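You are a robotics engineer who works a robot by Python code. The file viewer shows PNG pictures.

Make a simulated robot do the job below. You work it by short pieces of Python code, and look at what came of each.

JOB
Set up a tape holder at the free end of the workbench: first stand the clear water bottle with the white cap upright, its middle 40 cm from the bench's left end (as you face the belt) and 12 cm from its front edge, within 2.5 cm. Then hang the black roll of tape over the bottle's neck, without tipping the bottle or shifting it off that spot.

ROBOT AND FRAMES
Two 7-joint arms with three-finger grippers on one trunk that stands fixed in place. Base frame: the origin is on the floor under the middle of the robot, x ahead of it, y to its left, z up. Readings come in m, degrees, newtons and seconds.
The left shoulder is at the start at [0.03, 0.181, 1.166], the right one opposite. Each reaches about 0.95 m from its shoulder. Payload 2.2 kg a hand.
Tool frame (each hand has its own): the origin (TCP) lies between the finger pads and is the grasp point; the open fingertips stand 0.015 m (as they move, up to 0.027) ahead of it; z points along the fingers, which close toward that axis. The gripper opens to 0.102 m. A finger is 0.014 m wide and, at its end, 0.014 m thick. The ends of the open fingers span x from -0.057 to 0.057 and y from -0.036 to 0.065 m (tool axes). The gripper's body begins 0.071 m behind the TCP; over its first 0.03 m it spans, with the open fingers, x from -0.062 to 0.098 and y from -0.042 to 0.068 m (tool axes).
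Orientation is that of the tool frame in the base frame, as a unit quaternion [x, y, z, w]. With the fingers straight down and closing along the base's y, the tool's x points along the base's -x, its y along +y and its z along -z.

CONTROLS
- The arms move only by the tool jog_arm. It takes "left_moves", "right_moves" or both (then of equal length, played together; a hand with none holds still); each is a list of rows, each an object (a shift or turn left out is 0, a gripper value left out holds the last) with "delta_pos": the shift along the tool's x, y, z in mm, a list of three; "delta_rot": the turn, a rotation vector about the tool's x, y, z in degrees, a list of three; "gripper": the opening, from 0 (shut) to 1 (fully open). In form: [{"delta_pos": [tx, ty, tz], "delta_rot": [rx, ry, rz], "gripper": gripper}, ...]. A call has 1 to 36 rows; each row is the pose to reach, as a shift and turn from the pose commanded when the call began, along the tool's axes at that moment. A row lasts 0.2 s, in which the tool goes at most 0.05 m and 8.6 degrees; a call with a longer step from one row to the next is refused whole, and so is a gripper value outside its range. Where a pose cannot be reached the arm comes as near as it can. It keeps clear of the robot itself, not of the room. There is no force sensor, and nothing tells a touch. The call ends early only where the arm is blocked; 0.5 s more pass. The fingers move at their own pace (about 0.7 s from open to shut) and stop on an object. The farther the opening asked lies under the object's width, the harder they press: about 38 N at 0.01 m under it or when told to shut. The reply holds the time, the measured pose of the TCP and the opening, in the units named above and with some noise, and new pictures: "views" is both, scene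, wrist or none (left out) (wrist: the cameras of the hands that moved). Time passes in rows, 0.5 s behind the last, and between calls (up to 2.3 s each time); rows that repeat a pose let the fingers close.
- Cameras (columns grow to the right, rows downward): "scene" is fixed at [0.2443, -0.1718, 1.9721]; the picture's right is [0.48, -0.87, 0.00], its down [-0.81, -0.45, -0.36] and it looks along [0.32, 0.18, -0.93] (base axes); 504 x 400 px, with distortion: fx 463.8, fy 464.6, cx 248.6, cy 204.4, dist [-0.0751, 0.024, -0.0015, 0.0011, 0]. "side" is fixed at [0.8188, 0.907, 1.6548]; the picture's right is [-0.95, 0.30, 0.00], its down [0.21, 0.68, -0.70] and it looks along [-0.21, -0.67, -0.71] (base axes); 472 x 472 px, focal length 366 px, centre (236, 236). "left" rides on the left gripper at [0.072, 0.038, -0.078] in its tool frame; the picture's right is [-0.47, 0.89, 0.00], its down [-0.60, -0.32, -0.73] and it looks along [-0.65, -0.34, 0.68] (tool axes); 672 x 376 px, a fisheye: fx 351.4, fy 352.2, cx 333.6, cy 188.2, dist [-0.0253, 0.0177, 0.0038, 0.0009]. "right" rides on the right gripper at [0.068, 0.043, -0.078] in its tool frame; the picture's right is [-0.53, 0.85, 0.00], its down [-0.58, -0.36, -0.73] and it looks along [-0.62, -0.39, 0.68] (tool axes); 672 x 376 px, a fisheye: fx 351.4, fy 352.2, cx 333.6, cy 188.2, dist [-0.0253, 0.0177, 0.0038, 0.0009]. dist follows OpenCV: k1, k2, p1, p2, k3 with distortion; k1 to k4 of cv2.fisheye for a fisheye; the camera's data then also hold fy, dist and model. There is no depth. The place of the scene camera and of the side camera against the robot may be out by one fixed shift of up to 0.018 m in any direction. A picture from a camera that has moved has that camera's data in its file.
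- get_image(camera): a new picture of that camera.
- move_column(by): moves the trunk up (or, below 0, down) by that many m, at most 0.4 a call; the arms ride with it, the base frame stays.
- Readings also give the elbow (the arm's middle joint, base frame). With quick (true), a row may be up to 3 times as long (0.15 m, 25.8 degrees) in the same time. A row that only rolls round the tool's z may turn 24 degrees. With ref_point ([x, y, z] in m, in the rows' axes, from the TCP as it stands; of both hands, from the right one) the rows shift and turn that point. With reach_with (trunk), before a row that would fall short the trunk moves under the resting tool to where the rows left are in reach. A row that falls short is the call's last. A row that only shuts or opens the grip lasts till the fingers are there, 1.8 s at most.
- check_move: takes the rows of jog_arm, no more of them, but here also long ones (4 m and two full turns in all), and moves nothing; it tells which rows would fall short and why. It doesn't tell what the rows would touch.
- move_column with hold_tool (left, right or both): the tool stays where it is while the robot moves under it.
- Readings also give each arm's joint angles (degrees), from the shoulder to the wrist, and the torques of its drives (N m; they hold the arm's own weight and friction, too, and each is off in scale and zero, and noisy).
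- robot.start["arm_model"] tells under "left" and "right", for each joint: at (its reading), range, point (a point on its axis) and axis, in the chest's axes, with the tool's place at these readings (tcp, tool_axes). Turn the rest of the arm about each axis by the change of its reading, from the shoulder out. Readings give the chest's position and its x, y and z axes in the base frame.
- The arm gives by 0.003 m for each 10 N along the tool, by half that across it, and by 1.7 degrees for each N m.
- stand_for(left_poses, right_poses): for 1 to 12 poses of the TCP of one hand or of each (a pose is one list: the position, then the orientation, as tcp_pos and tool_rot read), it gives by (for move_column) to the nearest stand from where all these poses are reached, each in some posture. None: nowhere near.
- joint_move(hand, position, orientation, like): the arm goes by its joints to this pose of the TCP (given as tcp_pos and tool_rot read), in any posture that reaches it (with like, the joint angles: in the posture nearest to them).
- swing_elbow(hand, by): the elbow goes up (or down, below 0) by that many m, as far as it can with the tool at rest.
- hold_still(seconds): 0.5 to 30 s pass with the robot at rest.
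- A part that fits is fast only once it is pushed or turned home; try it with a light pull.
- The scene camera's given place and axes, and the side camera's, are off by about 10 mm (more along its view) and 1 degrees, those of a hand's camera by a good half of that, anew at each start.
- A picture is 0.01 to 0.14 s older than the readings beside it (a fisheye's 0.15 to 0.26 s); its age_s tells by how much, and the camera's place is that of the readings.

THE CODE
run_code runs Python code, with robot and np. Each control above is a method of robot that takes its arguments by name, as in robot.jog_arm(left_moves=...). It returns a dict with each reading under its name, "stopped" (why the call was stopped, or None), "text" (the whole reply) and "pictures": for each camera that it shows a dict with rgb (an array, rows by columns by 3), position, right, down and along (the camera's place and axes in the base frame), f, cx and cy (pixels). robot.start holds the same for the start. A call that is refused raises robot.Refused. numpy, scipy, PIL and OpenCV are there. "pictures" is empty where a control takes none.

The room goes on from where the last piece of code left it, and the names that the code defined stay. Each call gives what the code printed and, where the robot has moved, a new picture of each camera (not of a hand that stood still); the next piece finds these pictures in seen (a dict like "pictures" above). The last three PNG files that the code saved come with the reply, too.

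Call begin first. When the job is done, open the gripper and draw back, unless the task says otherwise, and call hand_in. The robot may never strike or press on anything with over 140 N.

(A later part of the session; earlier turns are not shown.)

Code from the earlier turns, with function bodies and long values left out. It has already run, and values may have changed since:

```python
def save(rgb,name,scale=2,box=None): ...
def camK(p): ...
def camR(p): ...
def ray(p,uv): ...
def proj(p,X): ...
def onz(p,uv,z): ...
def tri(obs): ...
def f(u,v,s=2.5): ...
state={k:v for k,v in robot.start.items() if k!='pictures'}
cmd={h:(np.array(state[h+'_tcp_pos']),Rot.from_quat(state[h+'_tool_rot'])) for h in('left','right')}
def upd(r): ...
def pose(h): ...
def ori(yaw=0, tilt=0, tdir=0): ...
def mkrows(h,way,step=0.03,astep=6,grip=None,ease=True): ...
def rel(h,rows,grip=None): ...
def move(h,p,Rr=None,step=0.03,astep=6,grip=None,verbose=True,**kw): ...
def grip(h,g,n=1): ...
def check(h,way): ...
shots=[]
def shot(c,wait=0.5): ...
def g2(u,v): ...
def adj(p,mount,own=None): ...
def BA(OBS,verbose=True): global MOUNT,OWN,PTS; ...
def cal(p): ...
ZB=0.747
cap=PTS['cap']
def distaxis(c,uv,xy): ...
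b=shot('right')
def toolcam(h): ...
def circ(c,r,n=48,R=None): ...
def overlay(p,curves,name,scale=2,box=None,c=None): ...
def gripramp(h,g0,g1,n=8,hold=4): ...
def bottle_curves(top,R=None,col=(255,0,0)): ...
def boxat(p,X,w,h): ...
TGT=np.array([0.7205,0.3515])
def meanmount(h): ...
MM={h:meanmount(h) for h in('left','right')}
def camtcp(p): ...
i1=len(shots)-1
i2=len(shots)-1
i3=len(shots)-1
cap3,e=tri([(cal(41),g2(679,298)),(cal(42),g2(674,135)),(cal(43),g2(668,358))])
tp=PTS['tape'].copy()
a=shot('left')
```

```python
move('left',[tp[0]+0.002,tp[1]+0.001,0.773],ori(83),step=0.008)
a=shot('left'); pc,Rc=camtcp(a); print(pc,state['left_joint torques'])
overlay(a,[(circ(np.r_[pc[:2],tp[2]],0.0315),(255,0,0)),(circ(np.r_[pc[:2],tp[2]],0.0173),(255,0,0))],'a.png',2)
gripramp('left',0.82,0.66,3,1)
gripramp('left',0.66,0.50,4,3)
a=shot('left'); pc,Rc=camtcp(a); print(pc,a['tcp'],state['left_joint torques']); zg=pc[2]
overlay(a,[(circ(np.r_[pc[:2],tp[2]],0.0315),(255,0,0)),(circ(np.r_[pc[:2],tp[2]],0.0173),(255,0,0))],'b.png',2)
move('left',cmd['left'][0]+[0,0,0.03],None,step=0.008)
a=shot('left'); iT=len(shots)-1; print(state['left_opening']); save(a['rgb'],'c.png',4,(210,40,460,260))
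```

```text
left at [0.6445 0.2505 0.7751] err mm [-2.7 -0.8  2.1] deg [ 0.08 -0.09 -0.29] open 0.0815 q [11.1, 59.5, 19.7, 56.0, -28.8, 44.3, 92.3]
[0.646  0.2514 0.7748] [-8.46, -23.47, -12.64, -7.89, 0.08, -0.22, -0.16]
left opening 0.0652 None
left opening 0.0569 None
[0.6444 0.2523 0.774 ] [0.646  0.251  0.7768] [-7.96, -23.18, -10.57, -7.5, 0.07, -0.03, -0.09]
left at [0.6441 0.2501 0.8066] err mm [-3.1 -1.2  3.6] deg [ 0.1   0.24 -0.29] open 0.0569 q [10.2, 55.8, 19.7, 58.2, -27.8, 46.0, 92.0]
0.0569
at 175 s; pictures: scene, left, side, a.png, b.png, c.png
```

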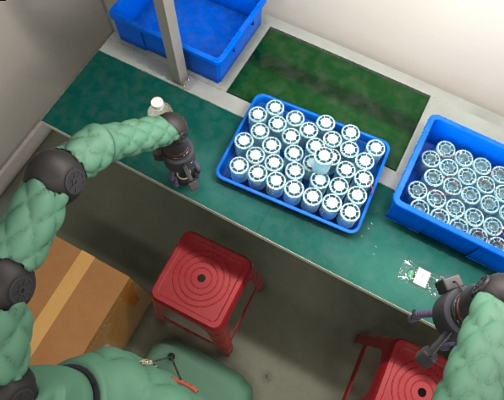

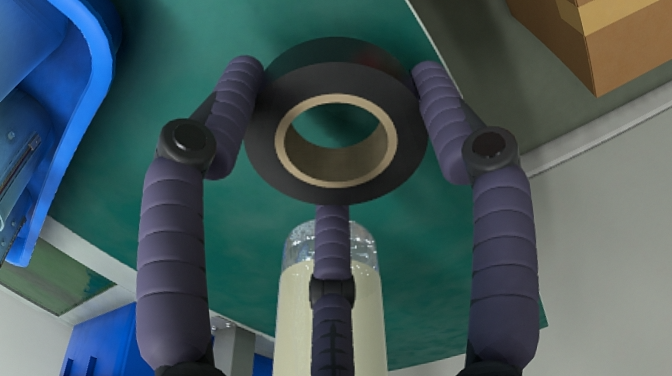

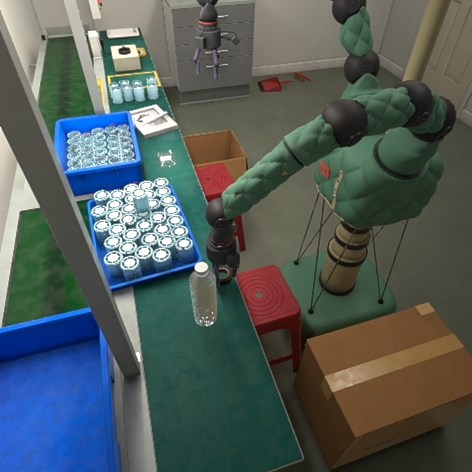

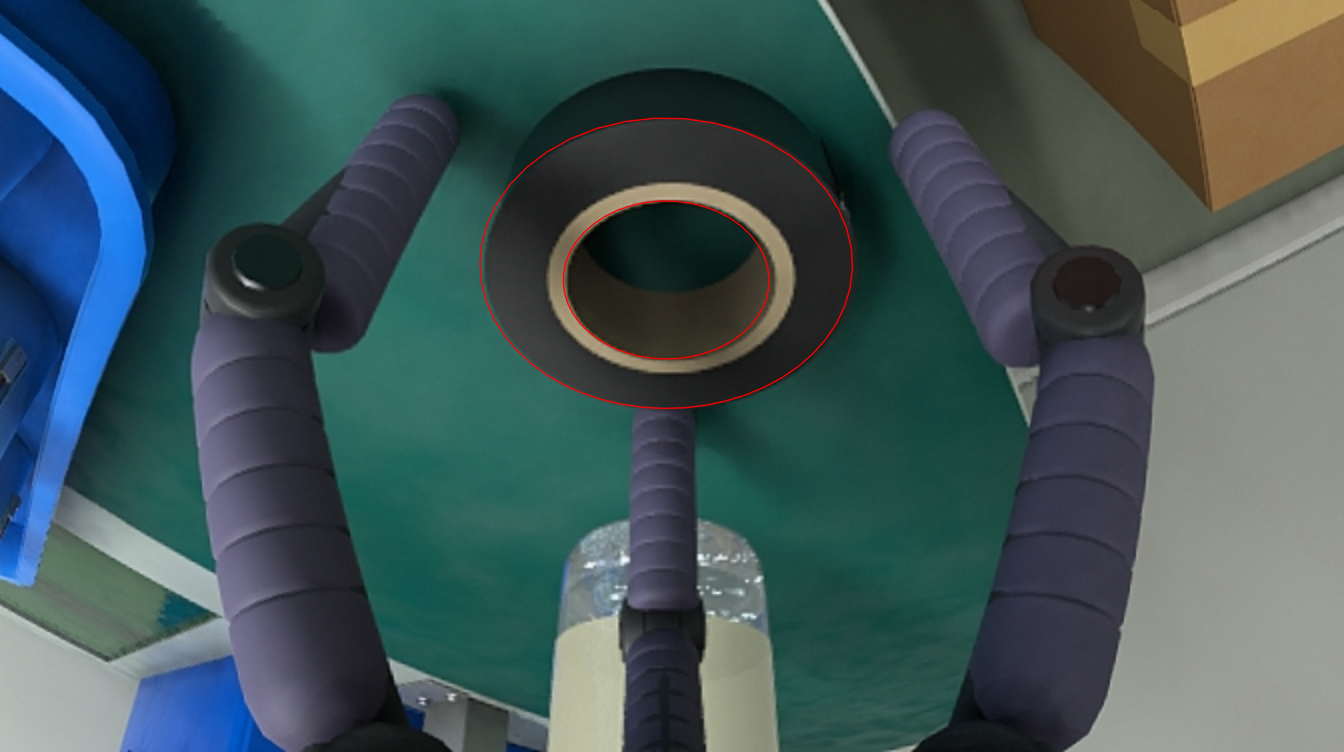

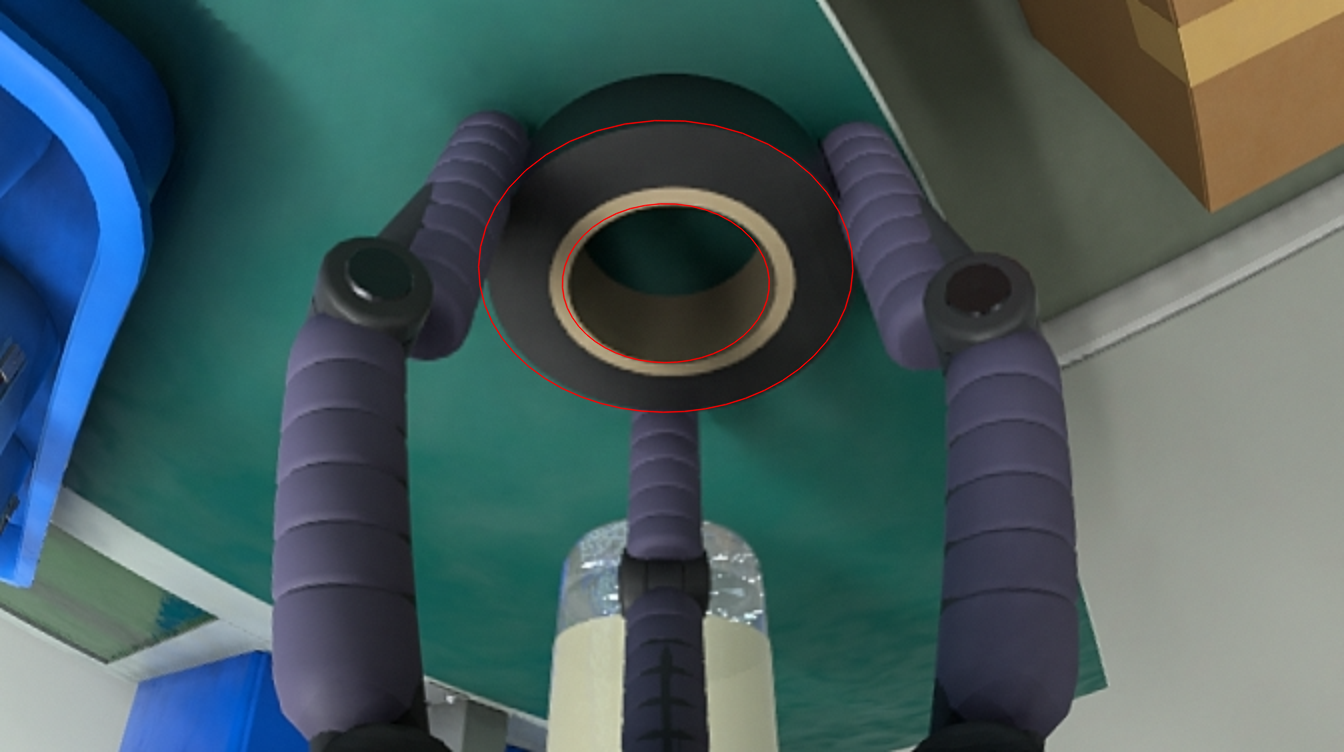

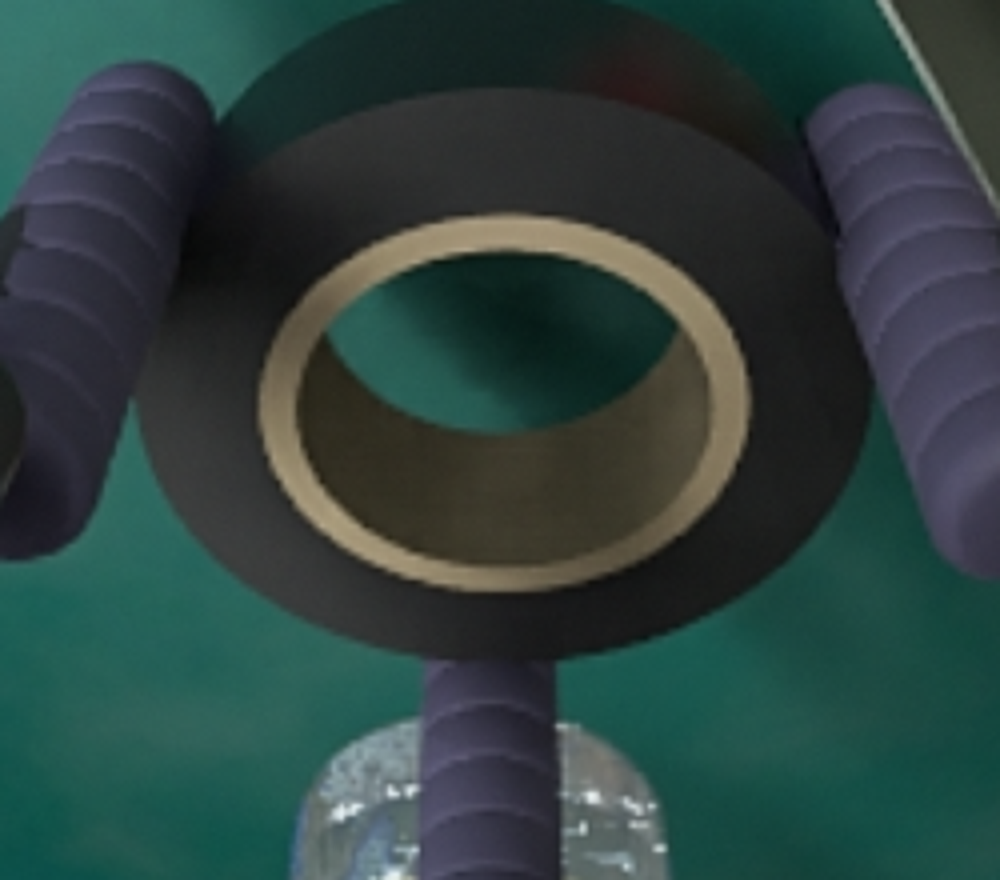

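```python
move('left',[0.625,0.225,0.86],None,step=0.015)
move('left',[0.625,0.225,1.05],None,step=0.025)
move('left',[0.66,0.354,1.05],ori(28),step=0.02)
move('left',[0.665,0.354,1.025],ori(28),step=0.01)
a=shot('left'); iA=len(shots)-1; save(a['rgb'],'a.png',2); print(camtcp(a))
az=62; Ro=ori(az+32,30,az); po=np.array([0.665,0.14,0.99])
print(check('right',[(np.array([0.56,-0.05,1.05]),ori(az+32,15,az)),(po,Ro)]))
t,Rm=MM['right']; q=dict(shots[3]); q['position']=po+Ro.apply(t); q['right'],q['down'],q['along']=(Ro*Rm).as_matrix().T
print(q['position'],proj(q,[0.718,0.354,0.972]))
```

```text
left at [0.6224 0.225  0.8638] err mm [-2.6  0.   3.8] deg [ 0.1   0.24 -0.22] open 0.0569 q [6.4, 45.6, 22.6, 66.7, -28.0, 46.3, 96.1]
left at [0.6232 0.2245 1.0518] err mm [-1.8 -0.5  1.8] deg [ 0.1   0.24 -0.29] open 0.0569 q [0.1, 32.2, 16.3, 69.2, -22.3, 64.0, 92.9]
left at [0.658  0.3544 1.0529] err mm [-2.   0.4  2.9] deg [ 0.14 -0.08  0.02] open 0.0569 q [11.0, 42.2, 7.7, 56.2, -20.9, 70.9, 23.3]
left at [0.6633 0.3529 1.0275] err mm [-1.7 -1.1  2.5] deg [ 0.14 -0.08  0.02] open 0.0569 q [11.6, 44.0, 8.5, 55.7, -21.2, 68.6, 23.6]
(array([0.6633, 0.3542, 1.0273]), Rotation.from_matrix(array([[-0.8832, -0.4691,  0.0019],
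                            [-0.4691,  0.8832,  0.0034],
                            [-0.0033,  0.0021, -1.    ]])))
every row is in reach
[0.6125 0.045  1.0181] [390.5722 217.7012]
at 185 s; pictures: scene, left, side, a.png
```

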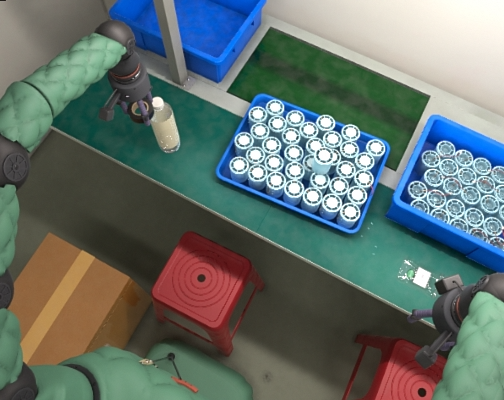

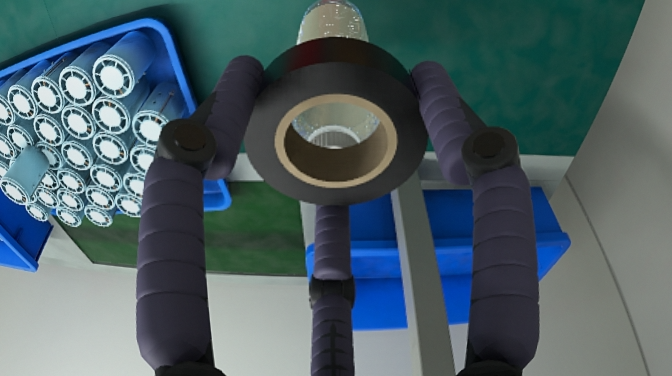

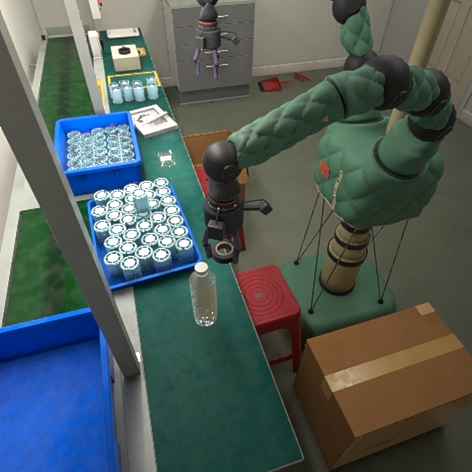

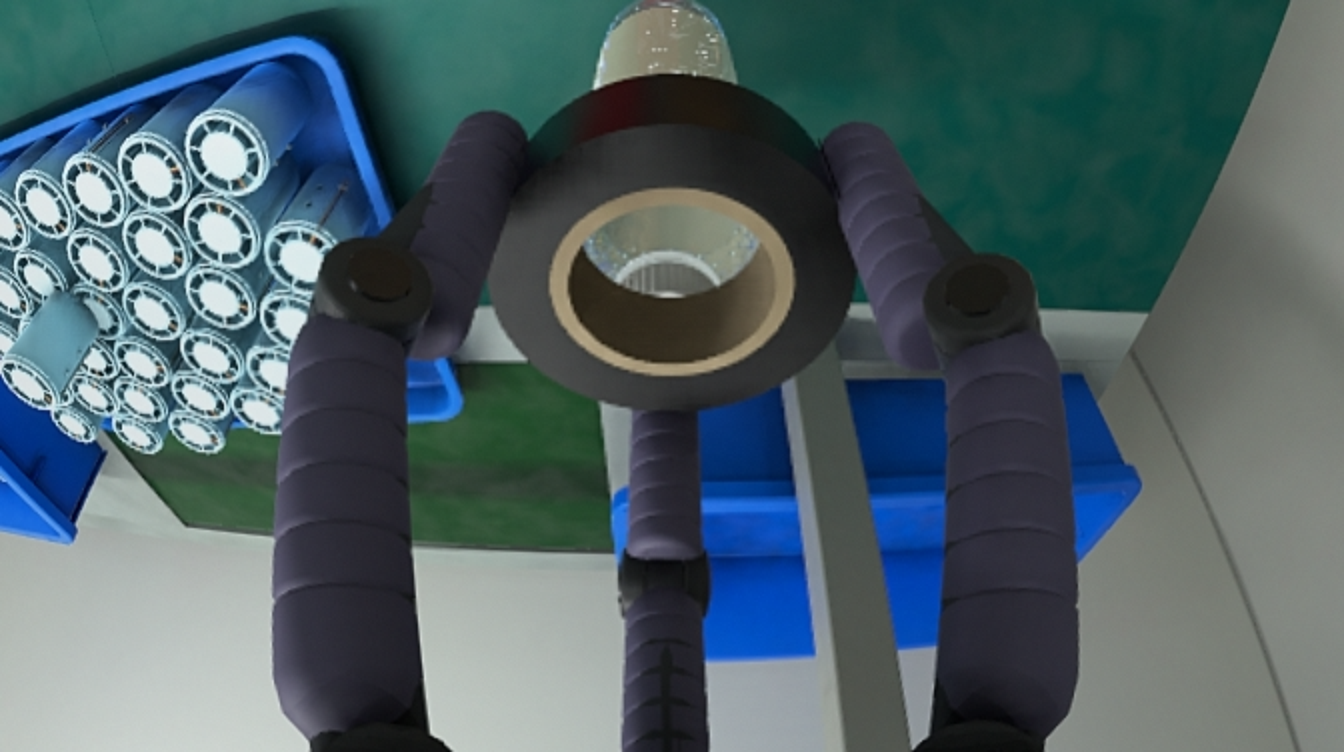

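```python
grip('right',1.0)
move('right',[0.56,-0.05,1.05],ori(az+32,15,az))
move('right',po,Ro,step=0.02)
move('left',[0.7205,0.354,1.012],ori(28),step=0.01)
def both(tag=''):
    global a,b,pc,Rc
    a=shot('left'); b=shot('right',0); pc,Rc=camtcp(a); print('left tcp',pc,a['tcp'],np.degrees((Rc*ori(28).inv()).as_rotvec()),state['left_joint torques'])
    save(a['rgb'],'a.png',4,(210,20,460,240))
    bx=boxat(b,[0.718,0.354,0.975],130,120); print(bx)
    save(b['rgb'][::-1,::-1],'b.png',8,(672-bx[2],376-bx[3],672-bx[0],376-bx[1]))
both()
```

```text
right opening 0.1002 None
right at [ 0.5573 -0.0485  1.0503] err mm [-2.7  1.5  0.3] deg [-0.22  0.13 -0.24] open 0.1002 q [-12.7, 25.0, 16.3, 92.2, -12.5, 41.6, -73.4]
right at [0.6641 0.1408 0.99  ] err mm [-0.9  0.8  0. ] deg [-0.15  0.03 -0.15] open 0.1002 q [-20.6, 52.0, 14.3, 66.4, 2.5, 32.0, -77.8]
left at [0.7202 0.3529 1.0151] err mm [-0.3 -1.1  3.1] deg [ 0.14 -0.08  0.02] open 0.0569 q [11.0, 62.2, -0.1, 35.2, -20.1, 79.1, 20.2]
left tcp [0.7201 0.3547 1.0145] [0.7194 0.3534 1.0142] [ 0.1128 -0.1073  0.0652] [-9.22, -26.9, -14.94, -10.76, 0.08, -0.25, -0.09]
(326, 162, 456, 282)
at 197 s; pictures: scene, right, left, side, a.png, b.png
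```

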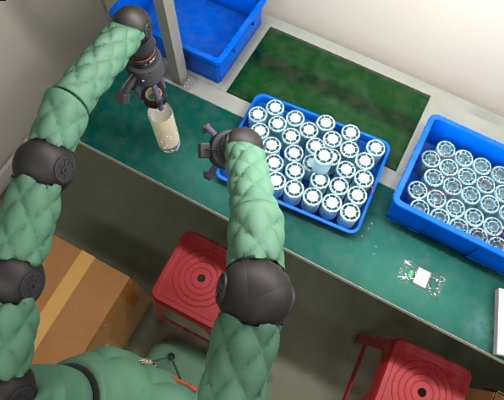

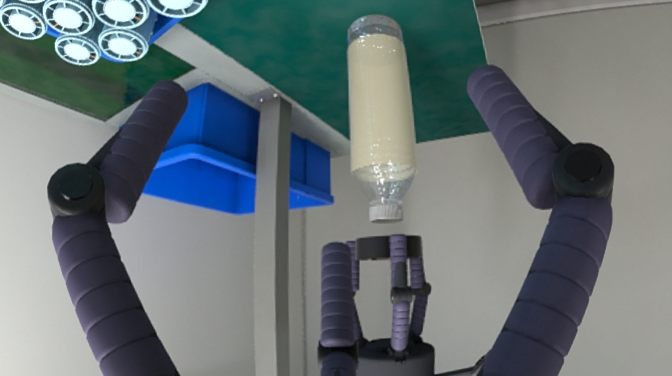

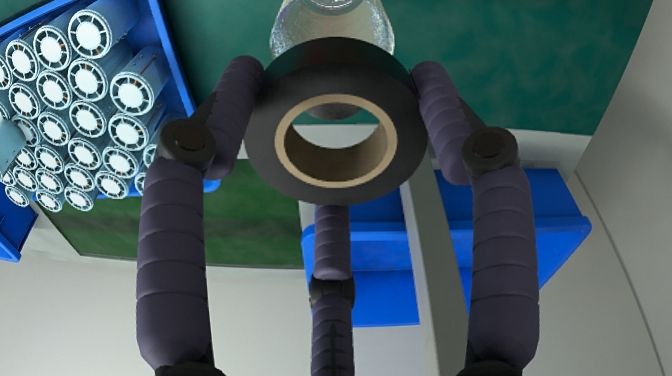

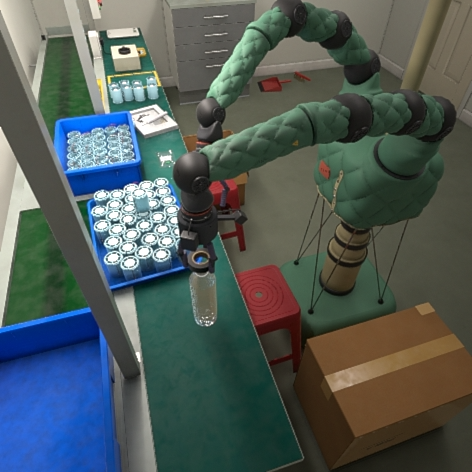

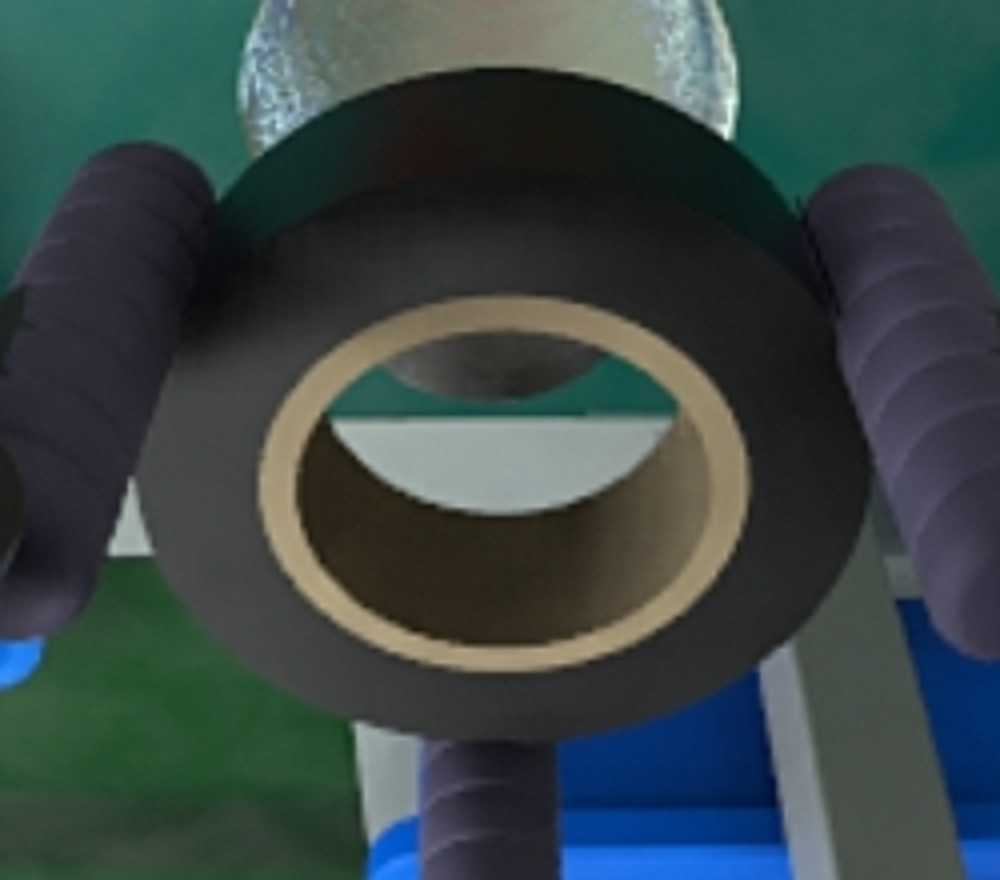

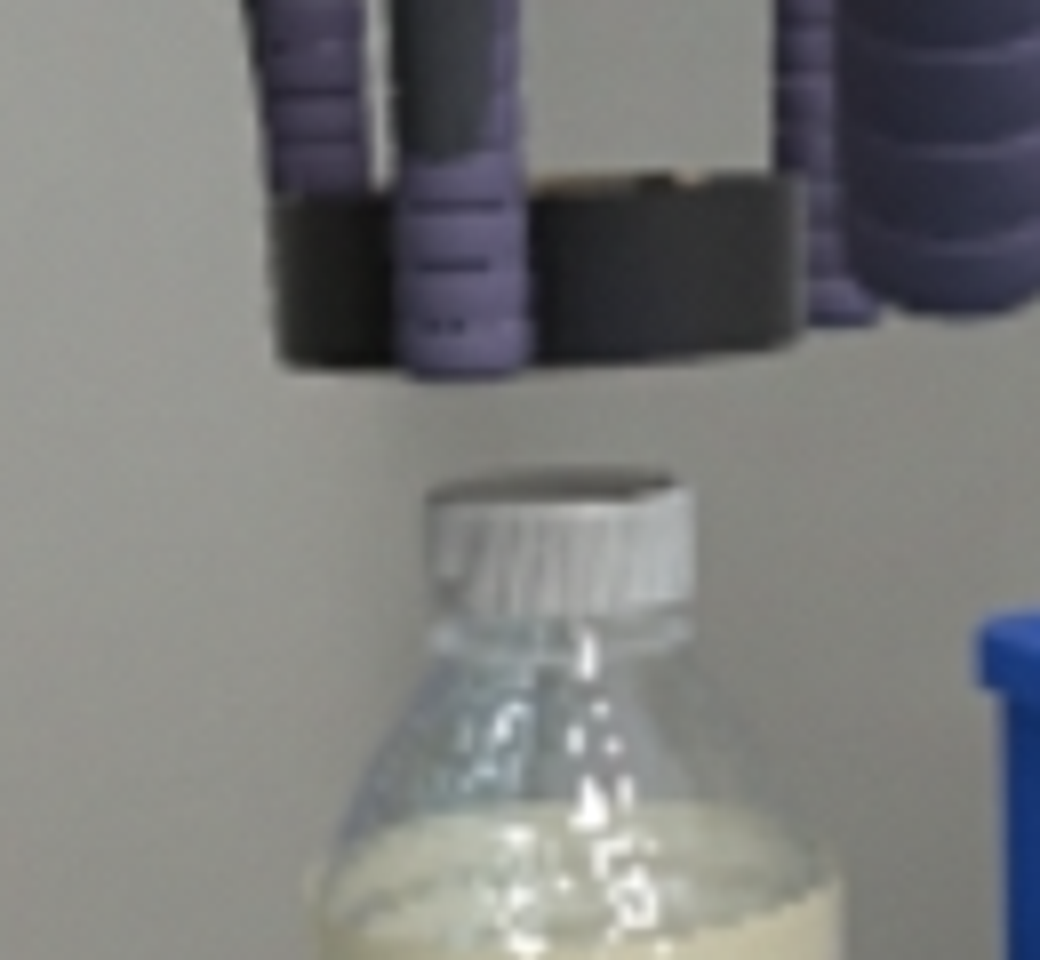

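```python
move('left',[0.7220,0.3533,1.000],ori(28),step=0.004)
both()
```

```text
left at [0.7196 0.3531 1.0019] err mm [-2.4 -0.2  1.9] deg [ 0.14 -0.08  0.02] open 0.0569 q [11.2, 62.9, 0.3, 35.1, -20.2, 78.1, 20.4]
left tcp [0.7202 0.3534 1.0013] [0.7196 0.353  1.0017] [ 0.0163 -0.0104  0.0036] [-8.46, -26.82, -15.24, -10.4, 0.09, -0.29, -0.1]
(326, 162, 456, 282)
at 200 s; pictures: scene, left, side, a.png, b.png
```

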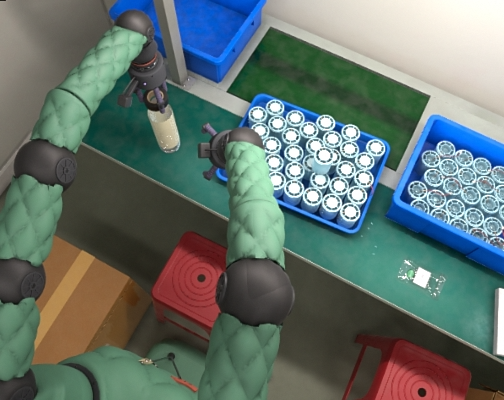

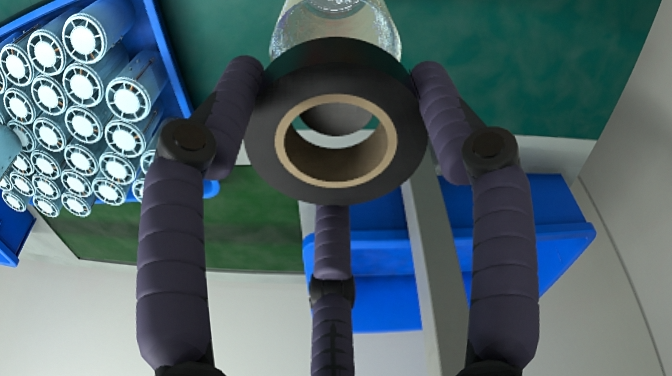

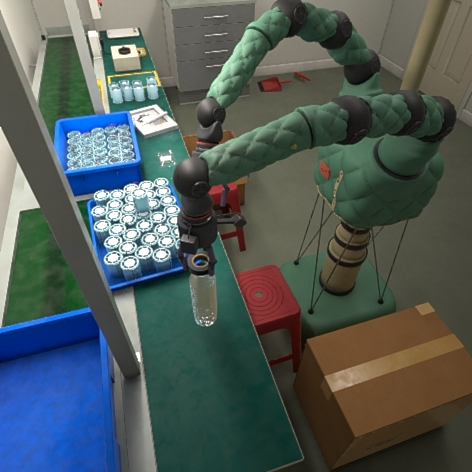

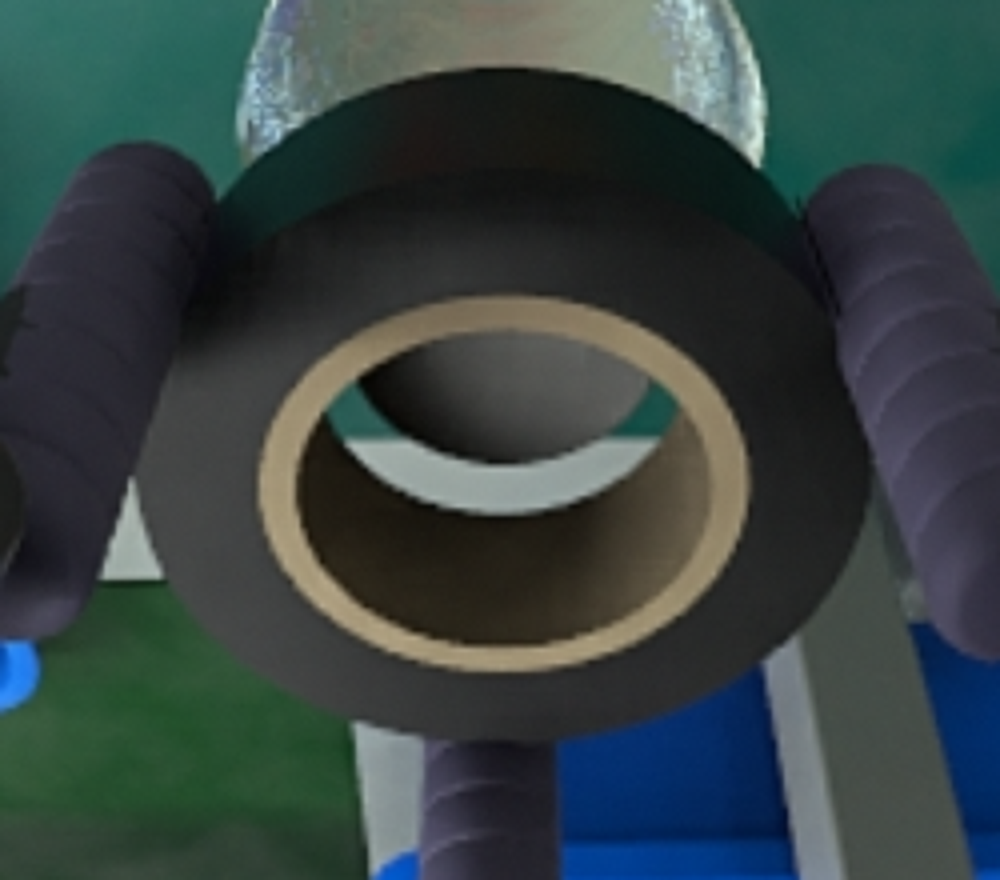

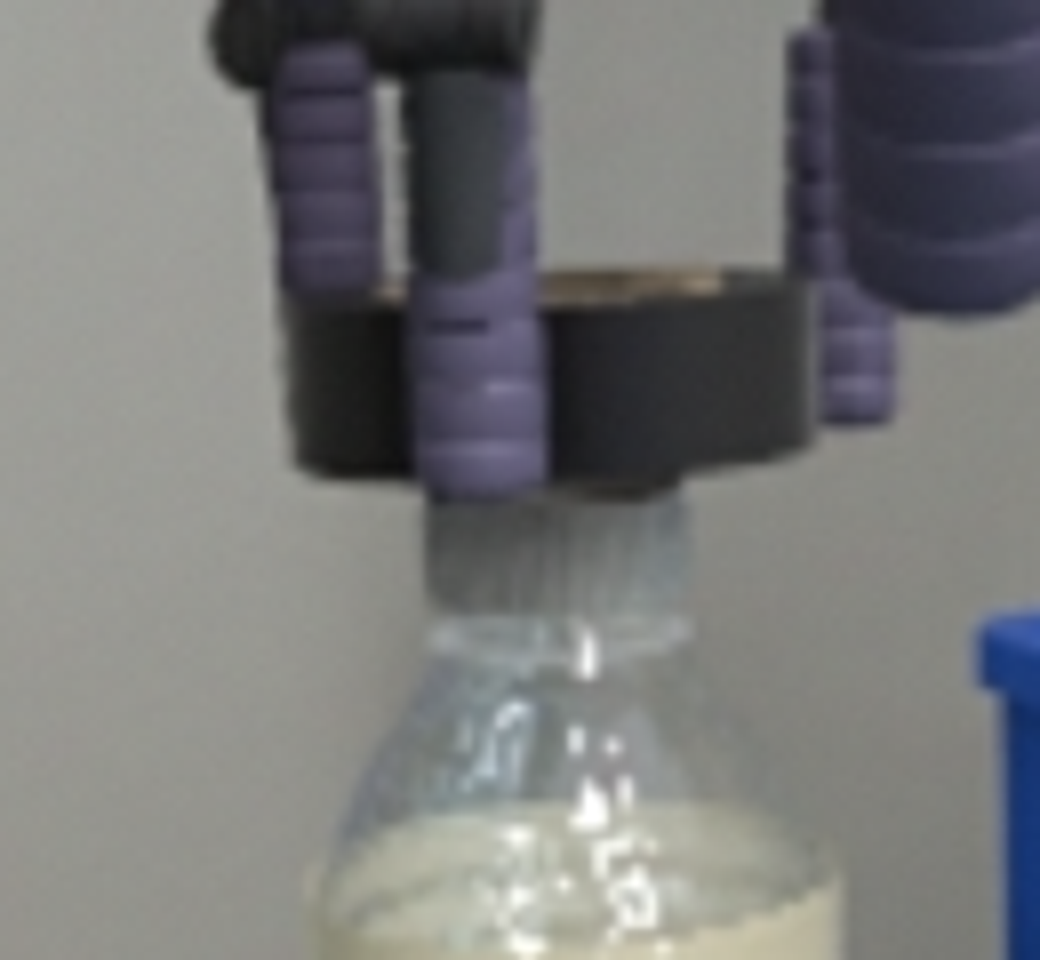

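```python
move('left',[0.7220,0.3533,0.989],ori(28),step=0.002)
both()
```

```text
left at [0.7206 0.3518 0.9902] err mm [-1.4 -1.5  1.2] deg [0.11 0.03 0.02] open 0.0569 q [11.5, 63.2, 0.8, 35.4, -20.3, 76.9, 20.5]
left tcp [0.7205 0.3511 0.9888] [0.7206 0.3518 0.9905] [ 0.098  -0.0142 -0.056 ] [-9.43, -25.95, -14.46, -10.84, 0.09, -0.26, -0.11]
(326, 162, 456, 282)
at 203 s; pictures: scene, left, side, a.png, b.png
```

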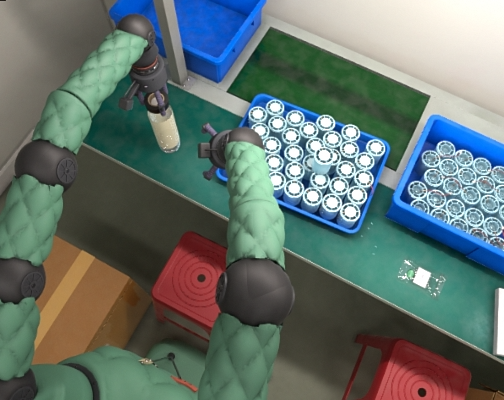

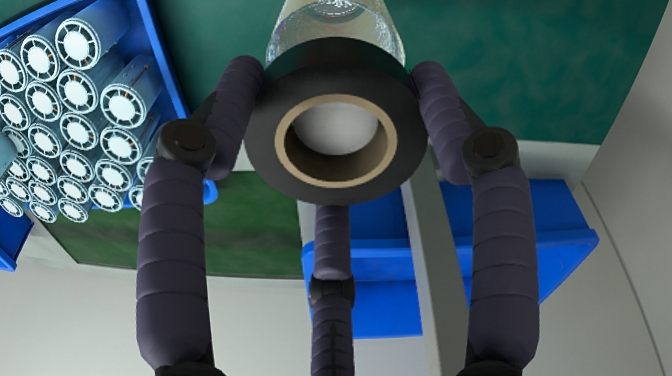

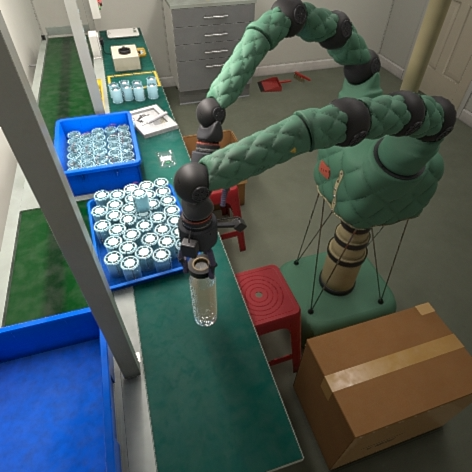

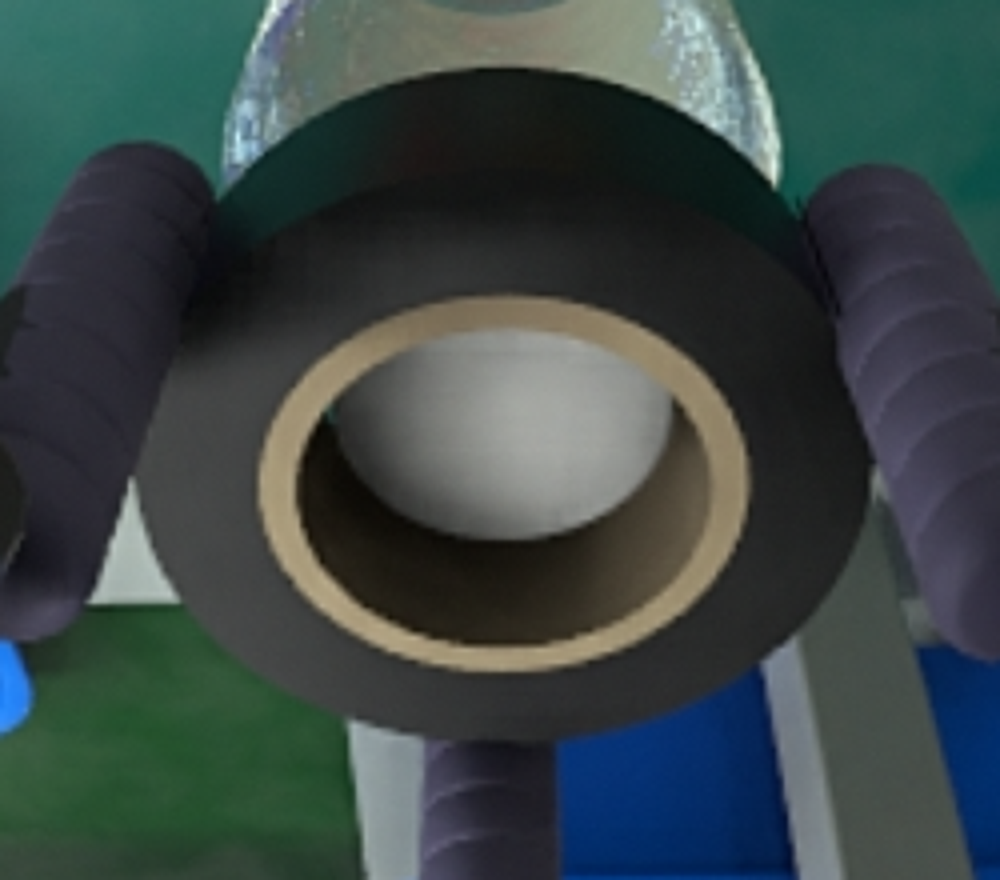

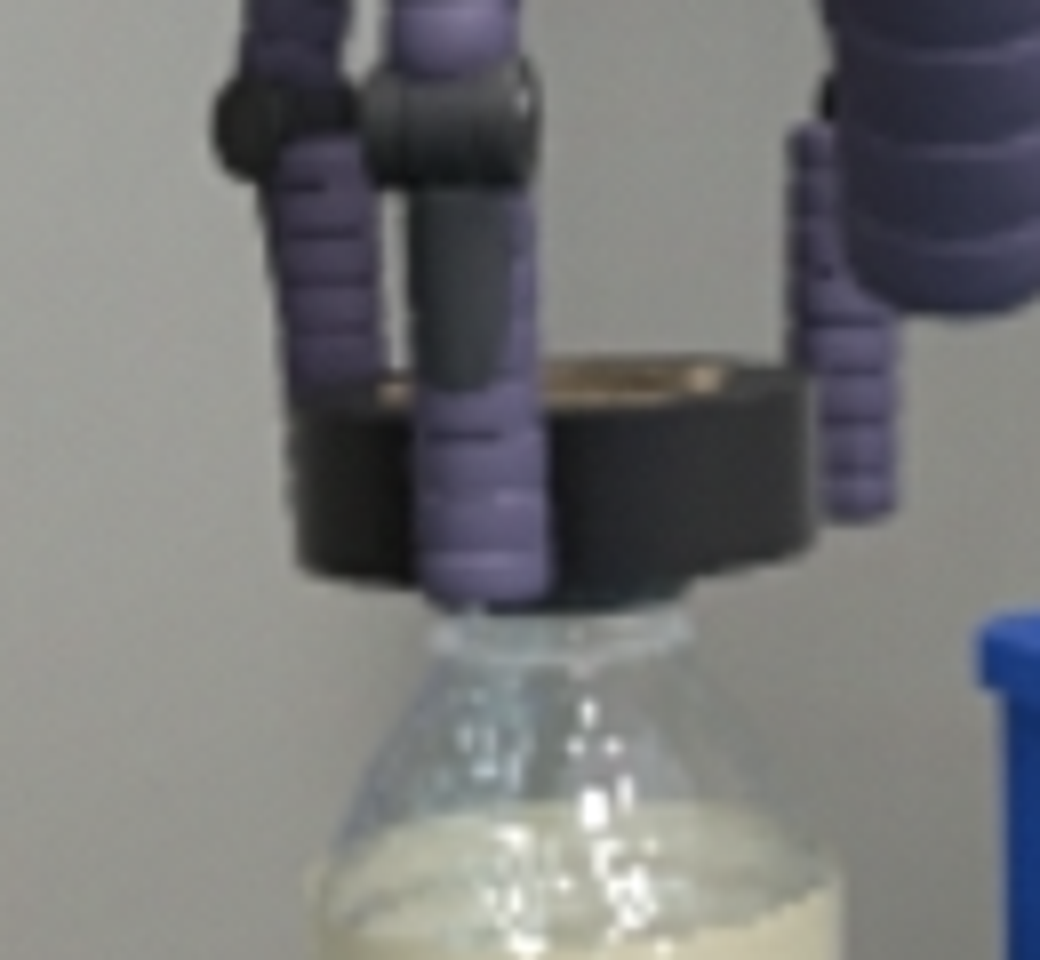

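```python
for z in (0.981,0.978,0.976):
    move('left',[0.7220,0.3535,z],ori(28),step=0.002,verbose=False); upd(robot.hold_still(seconds=0.5))
    print(z,state['left_tcp_pos'],state['left_joint torques'],state['left_opening'])
both()
```

```text
0.981 [0.7216, 0.3537, 0.9834] [-9.38, -26.46, -14.86, -10.45, 0.15, -0.08, -0.09] 0.0569
0.978 [0.7205, 0.3522, 0.9805] [-8.98, -26.84, -14.52, -10.92, 0.21, -0.22, -0.19] 0.0569
0.976 [0.7204, 0.3532, 0.9783] [-9.47, -26.6, -14.58, -11.27, 0.1, -0.19, -0.1] 0.0569
left tcp [0.7202 0.3535 0.9779] [0.7204 0.3532 0.9783] [ 0.1536 -0.1458  0.0394] [-9.26, -26.66, -15.14, -10.77, 0.09, -0.23, -0.18]
(326, 162, 456, 282)
at 208 s; pictures: scene, left, side, a.png, b.png
```

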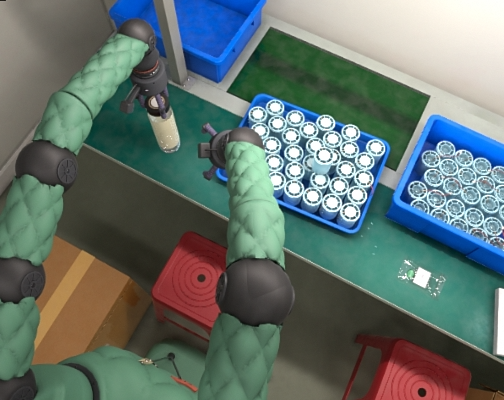

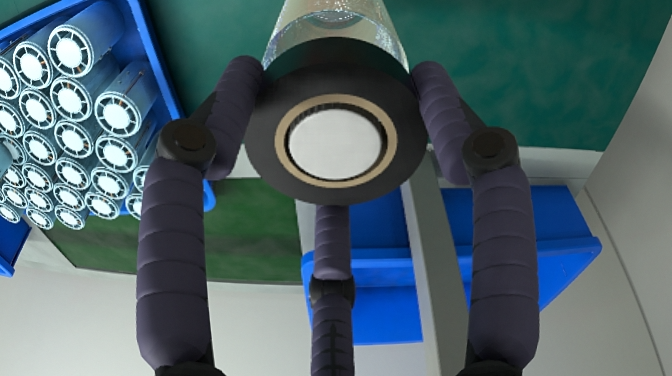

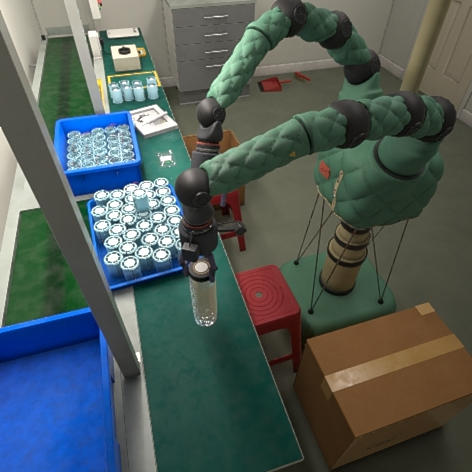

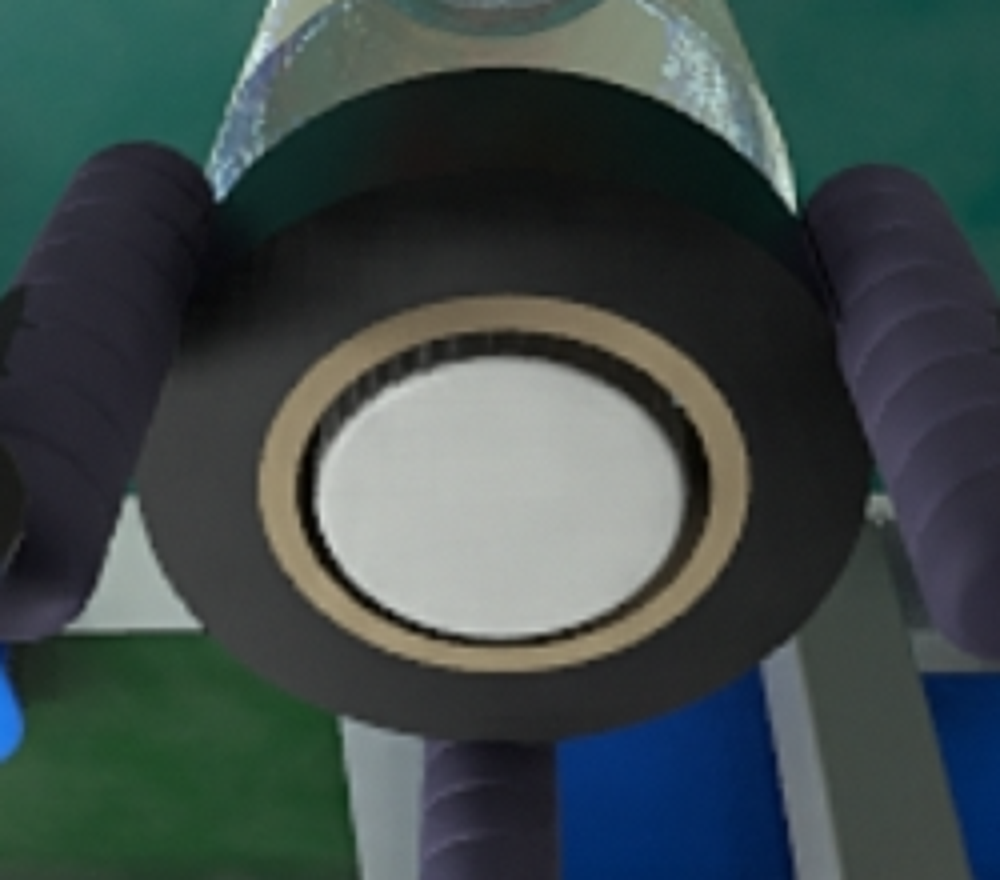

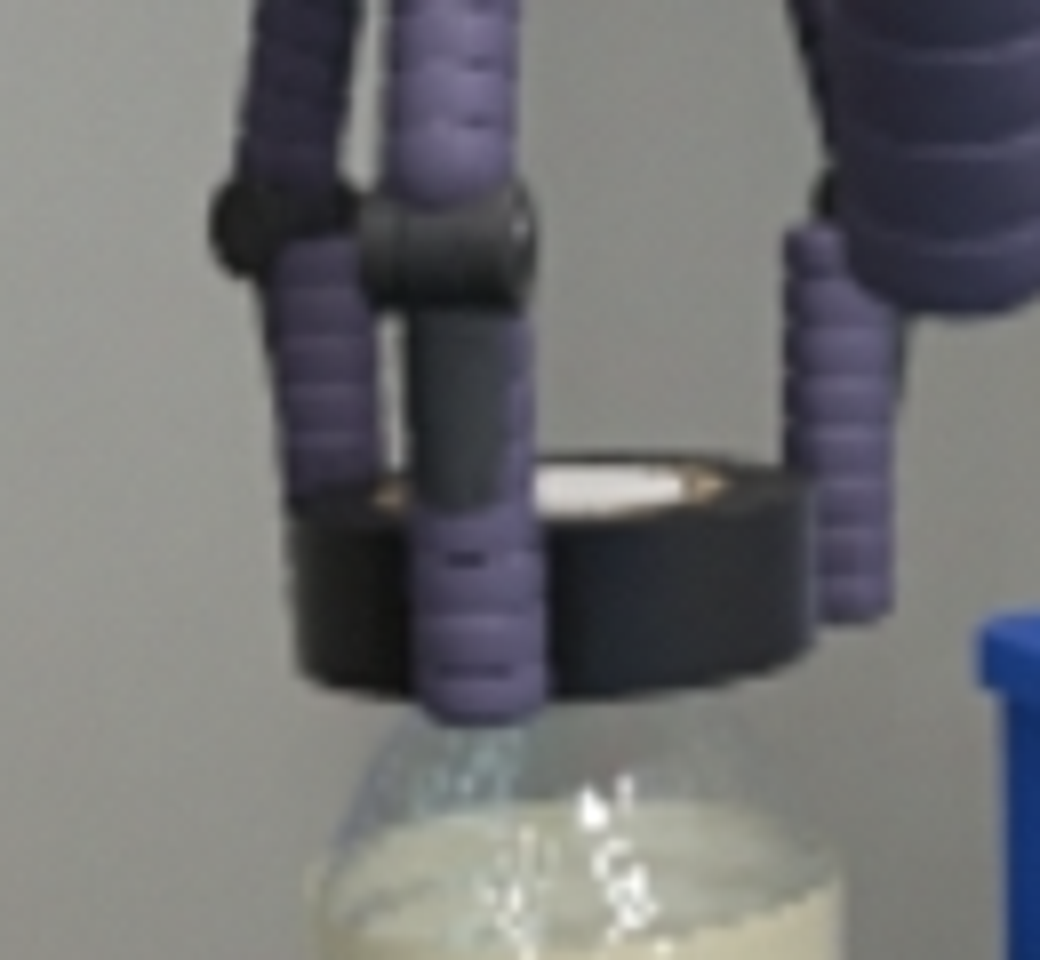

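```python
for z in (0.9745,0.973,0.9715,0.970):
    move('left',[0.7223,0.3533,z],ori(28),step=0.002,verbose=False); T=[]
    for k in range(2): upd(robot.hold_still(seconds=0.5)); T.append(state['left_joint torques'])
    T=np.mean(T,0); print(z,state['left_tcp_pos'],T,state['left_opening'])
    if T[1]>-25.3 or state['left_tcp_pos'][2]-z>0.0042: break
both()
```

```text
0.9745 [0.7216, 0.3517, 0.9767] [ -9.01  -26.695 -14.795 -10.61    0.105  -0.24   -0.06 ] 0.0569
0.973 [0.7198, 0.3534, 0.9747] [ -9.59  -27.03  -14.695 -10.665   0.05   -0.235  -0.025] 0.0569
0.9715 [0.7199, 0.3533, 0.9743] [ -9.105 -26.3   -14.36  -10.63    0.11   -0.16   -0.075] 0.0569
0.97 [0.72, 0.353, 0.9737] [ -8.735 -25.91  -14.255 -10.6     0.08   -0.15   -0.1  ] 0.0569
left tcp [0.7203 0.3537 0.972 ] [0.72   0.353  0.9737] [ 0.1765 -0.0667  0.0732] [-9.03, -25.69, -14.53, -10.24, 0.06, -0.13, -0.09]
(326, 162, 456, 282)
at 215 s; pictures: scene, left, side, a.png, b.png
```

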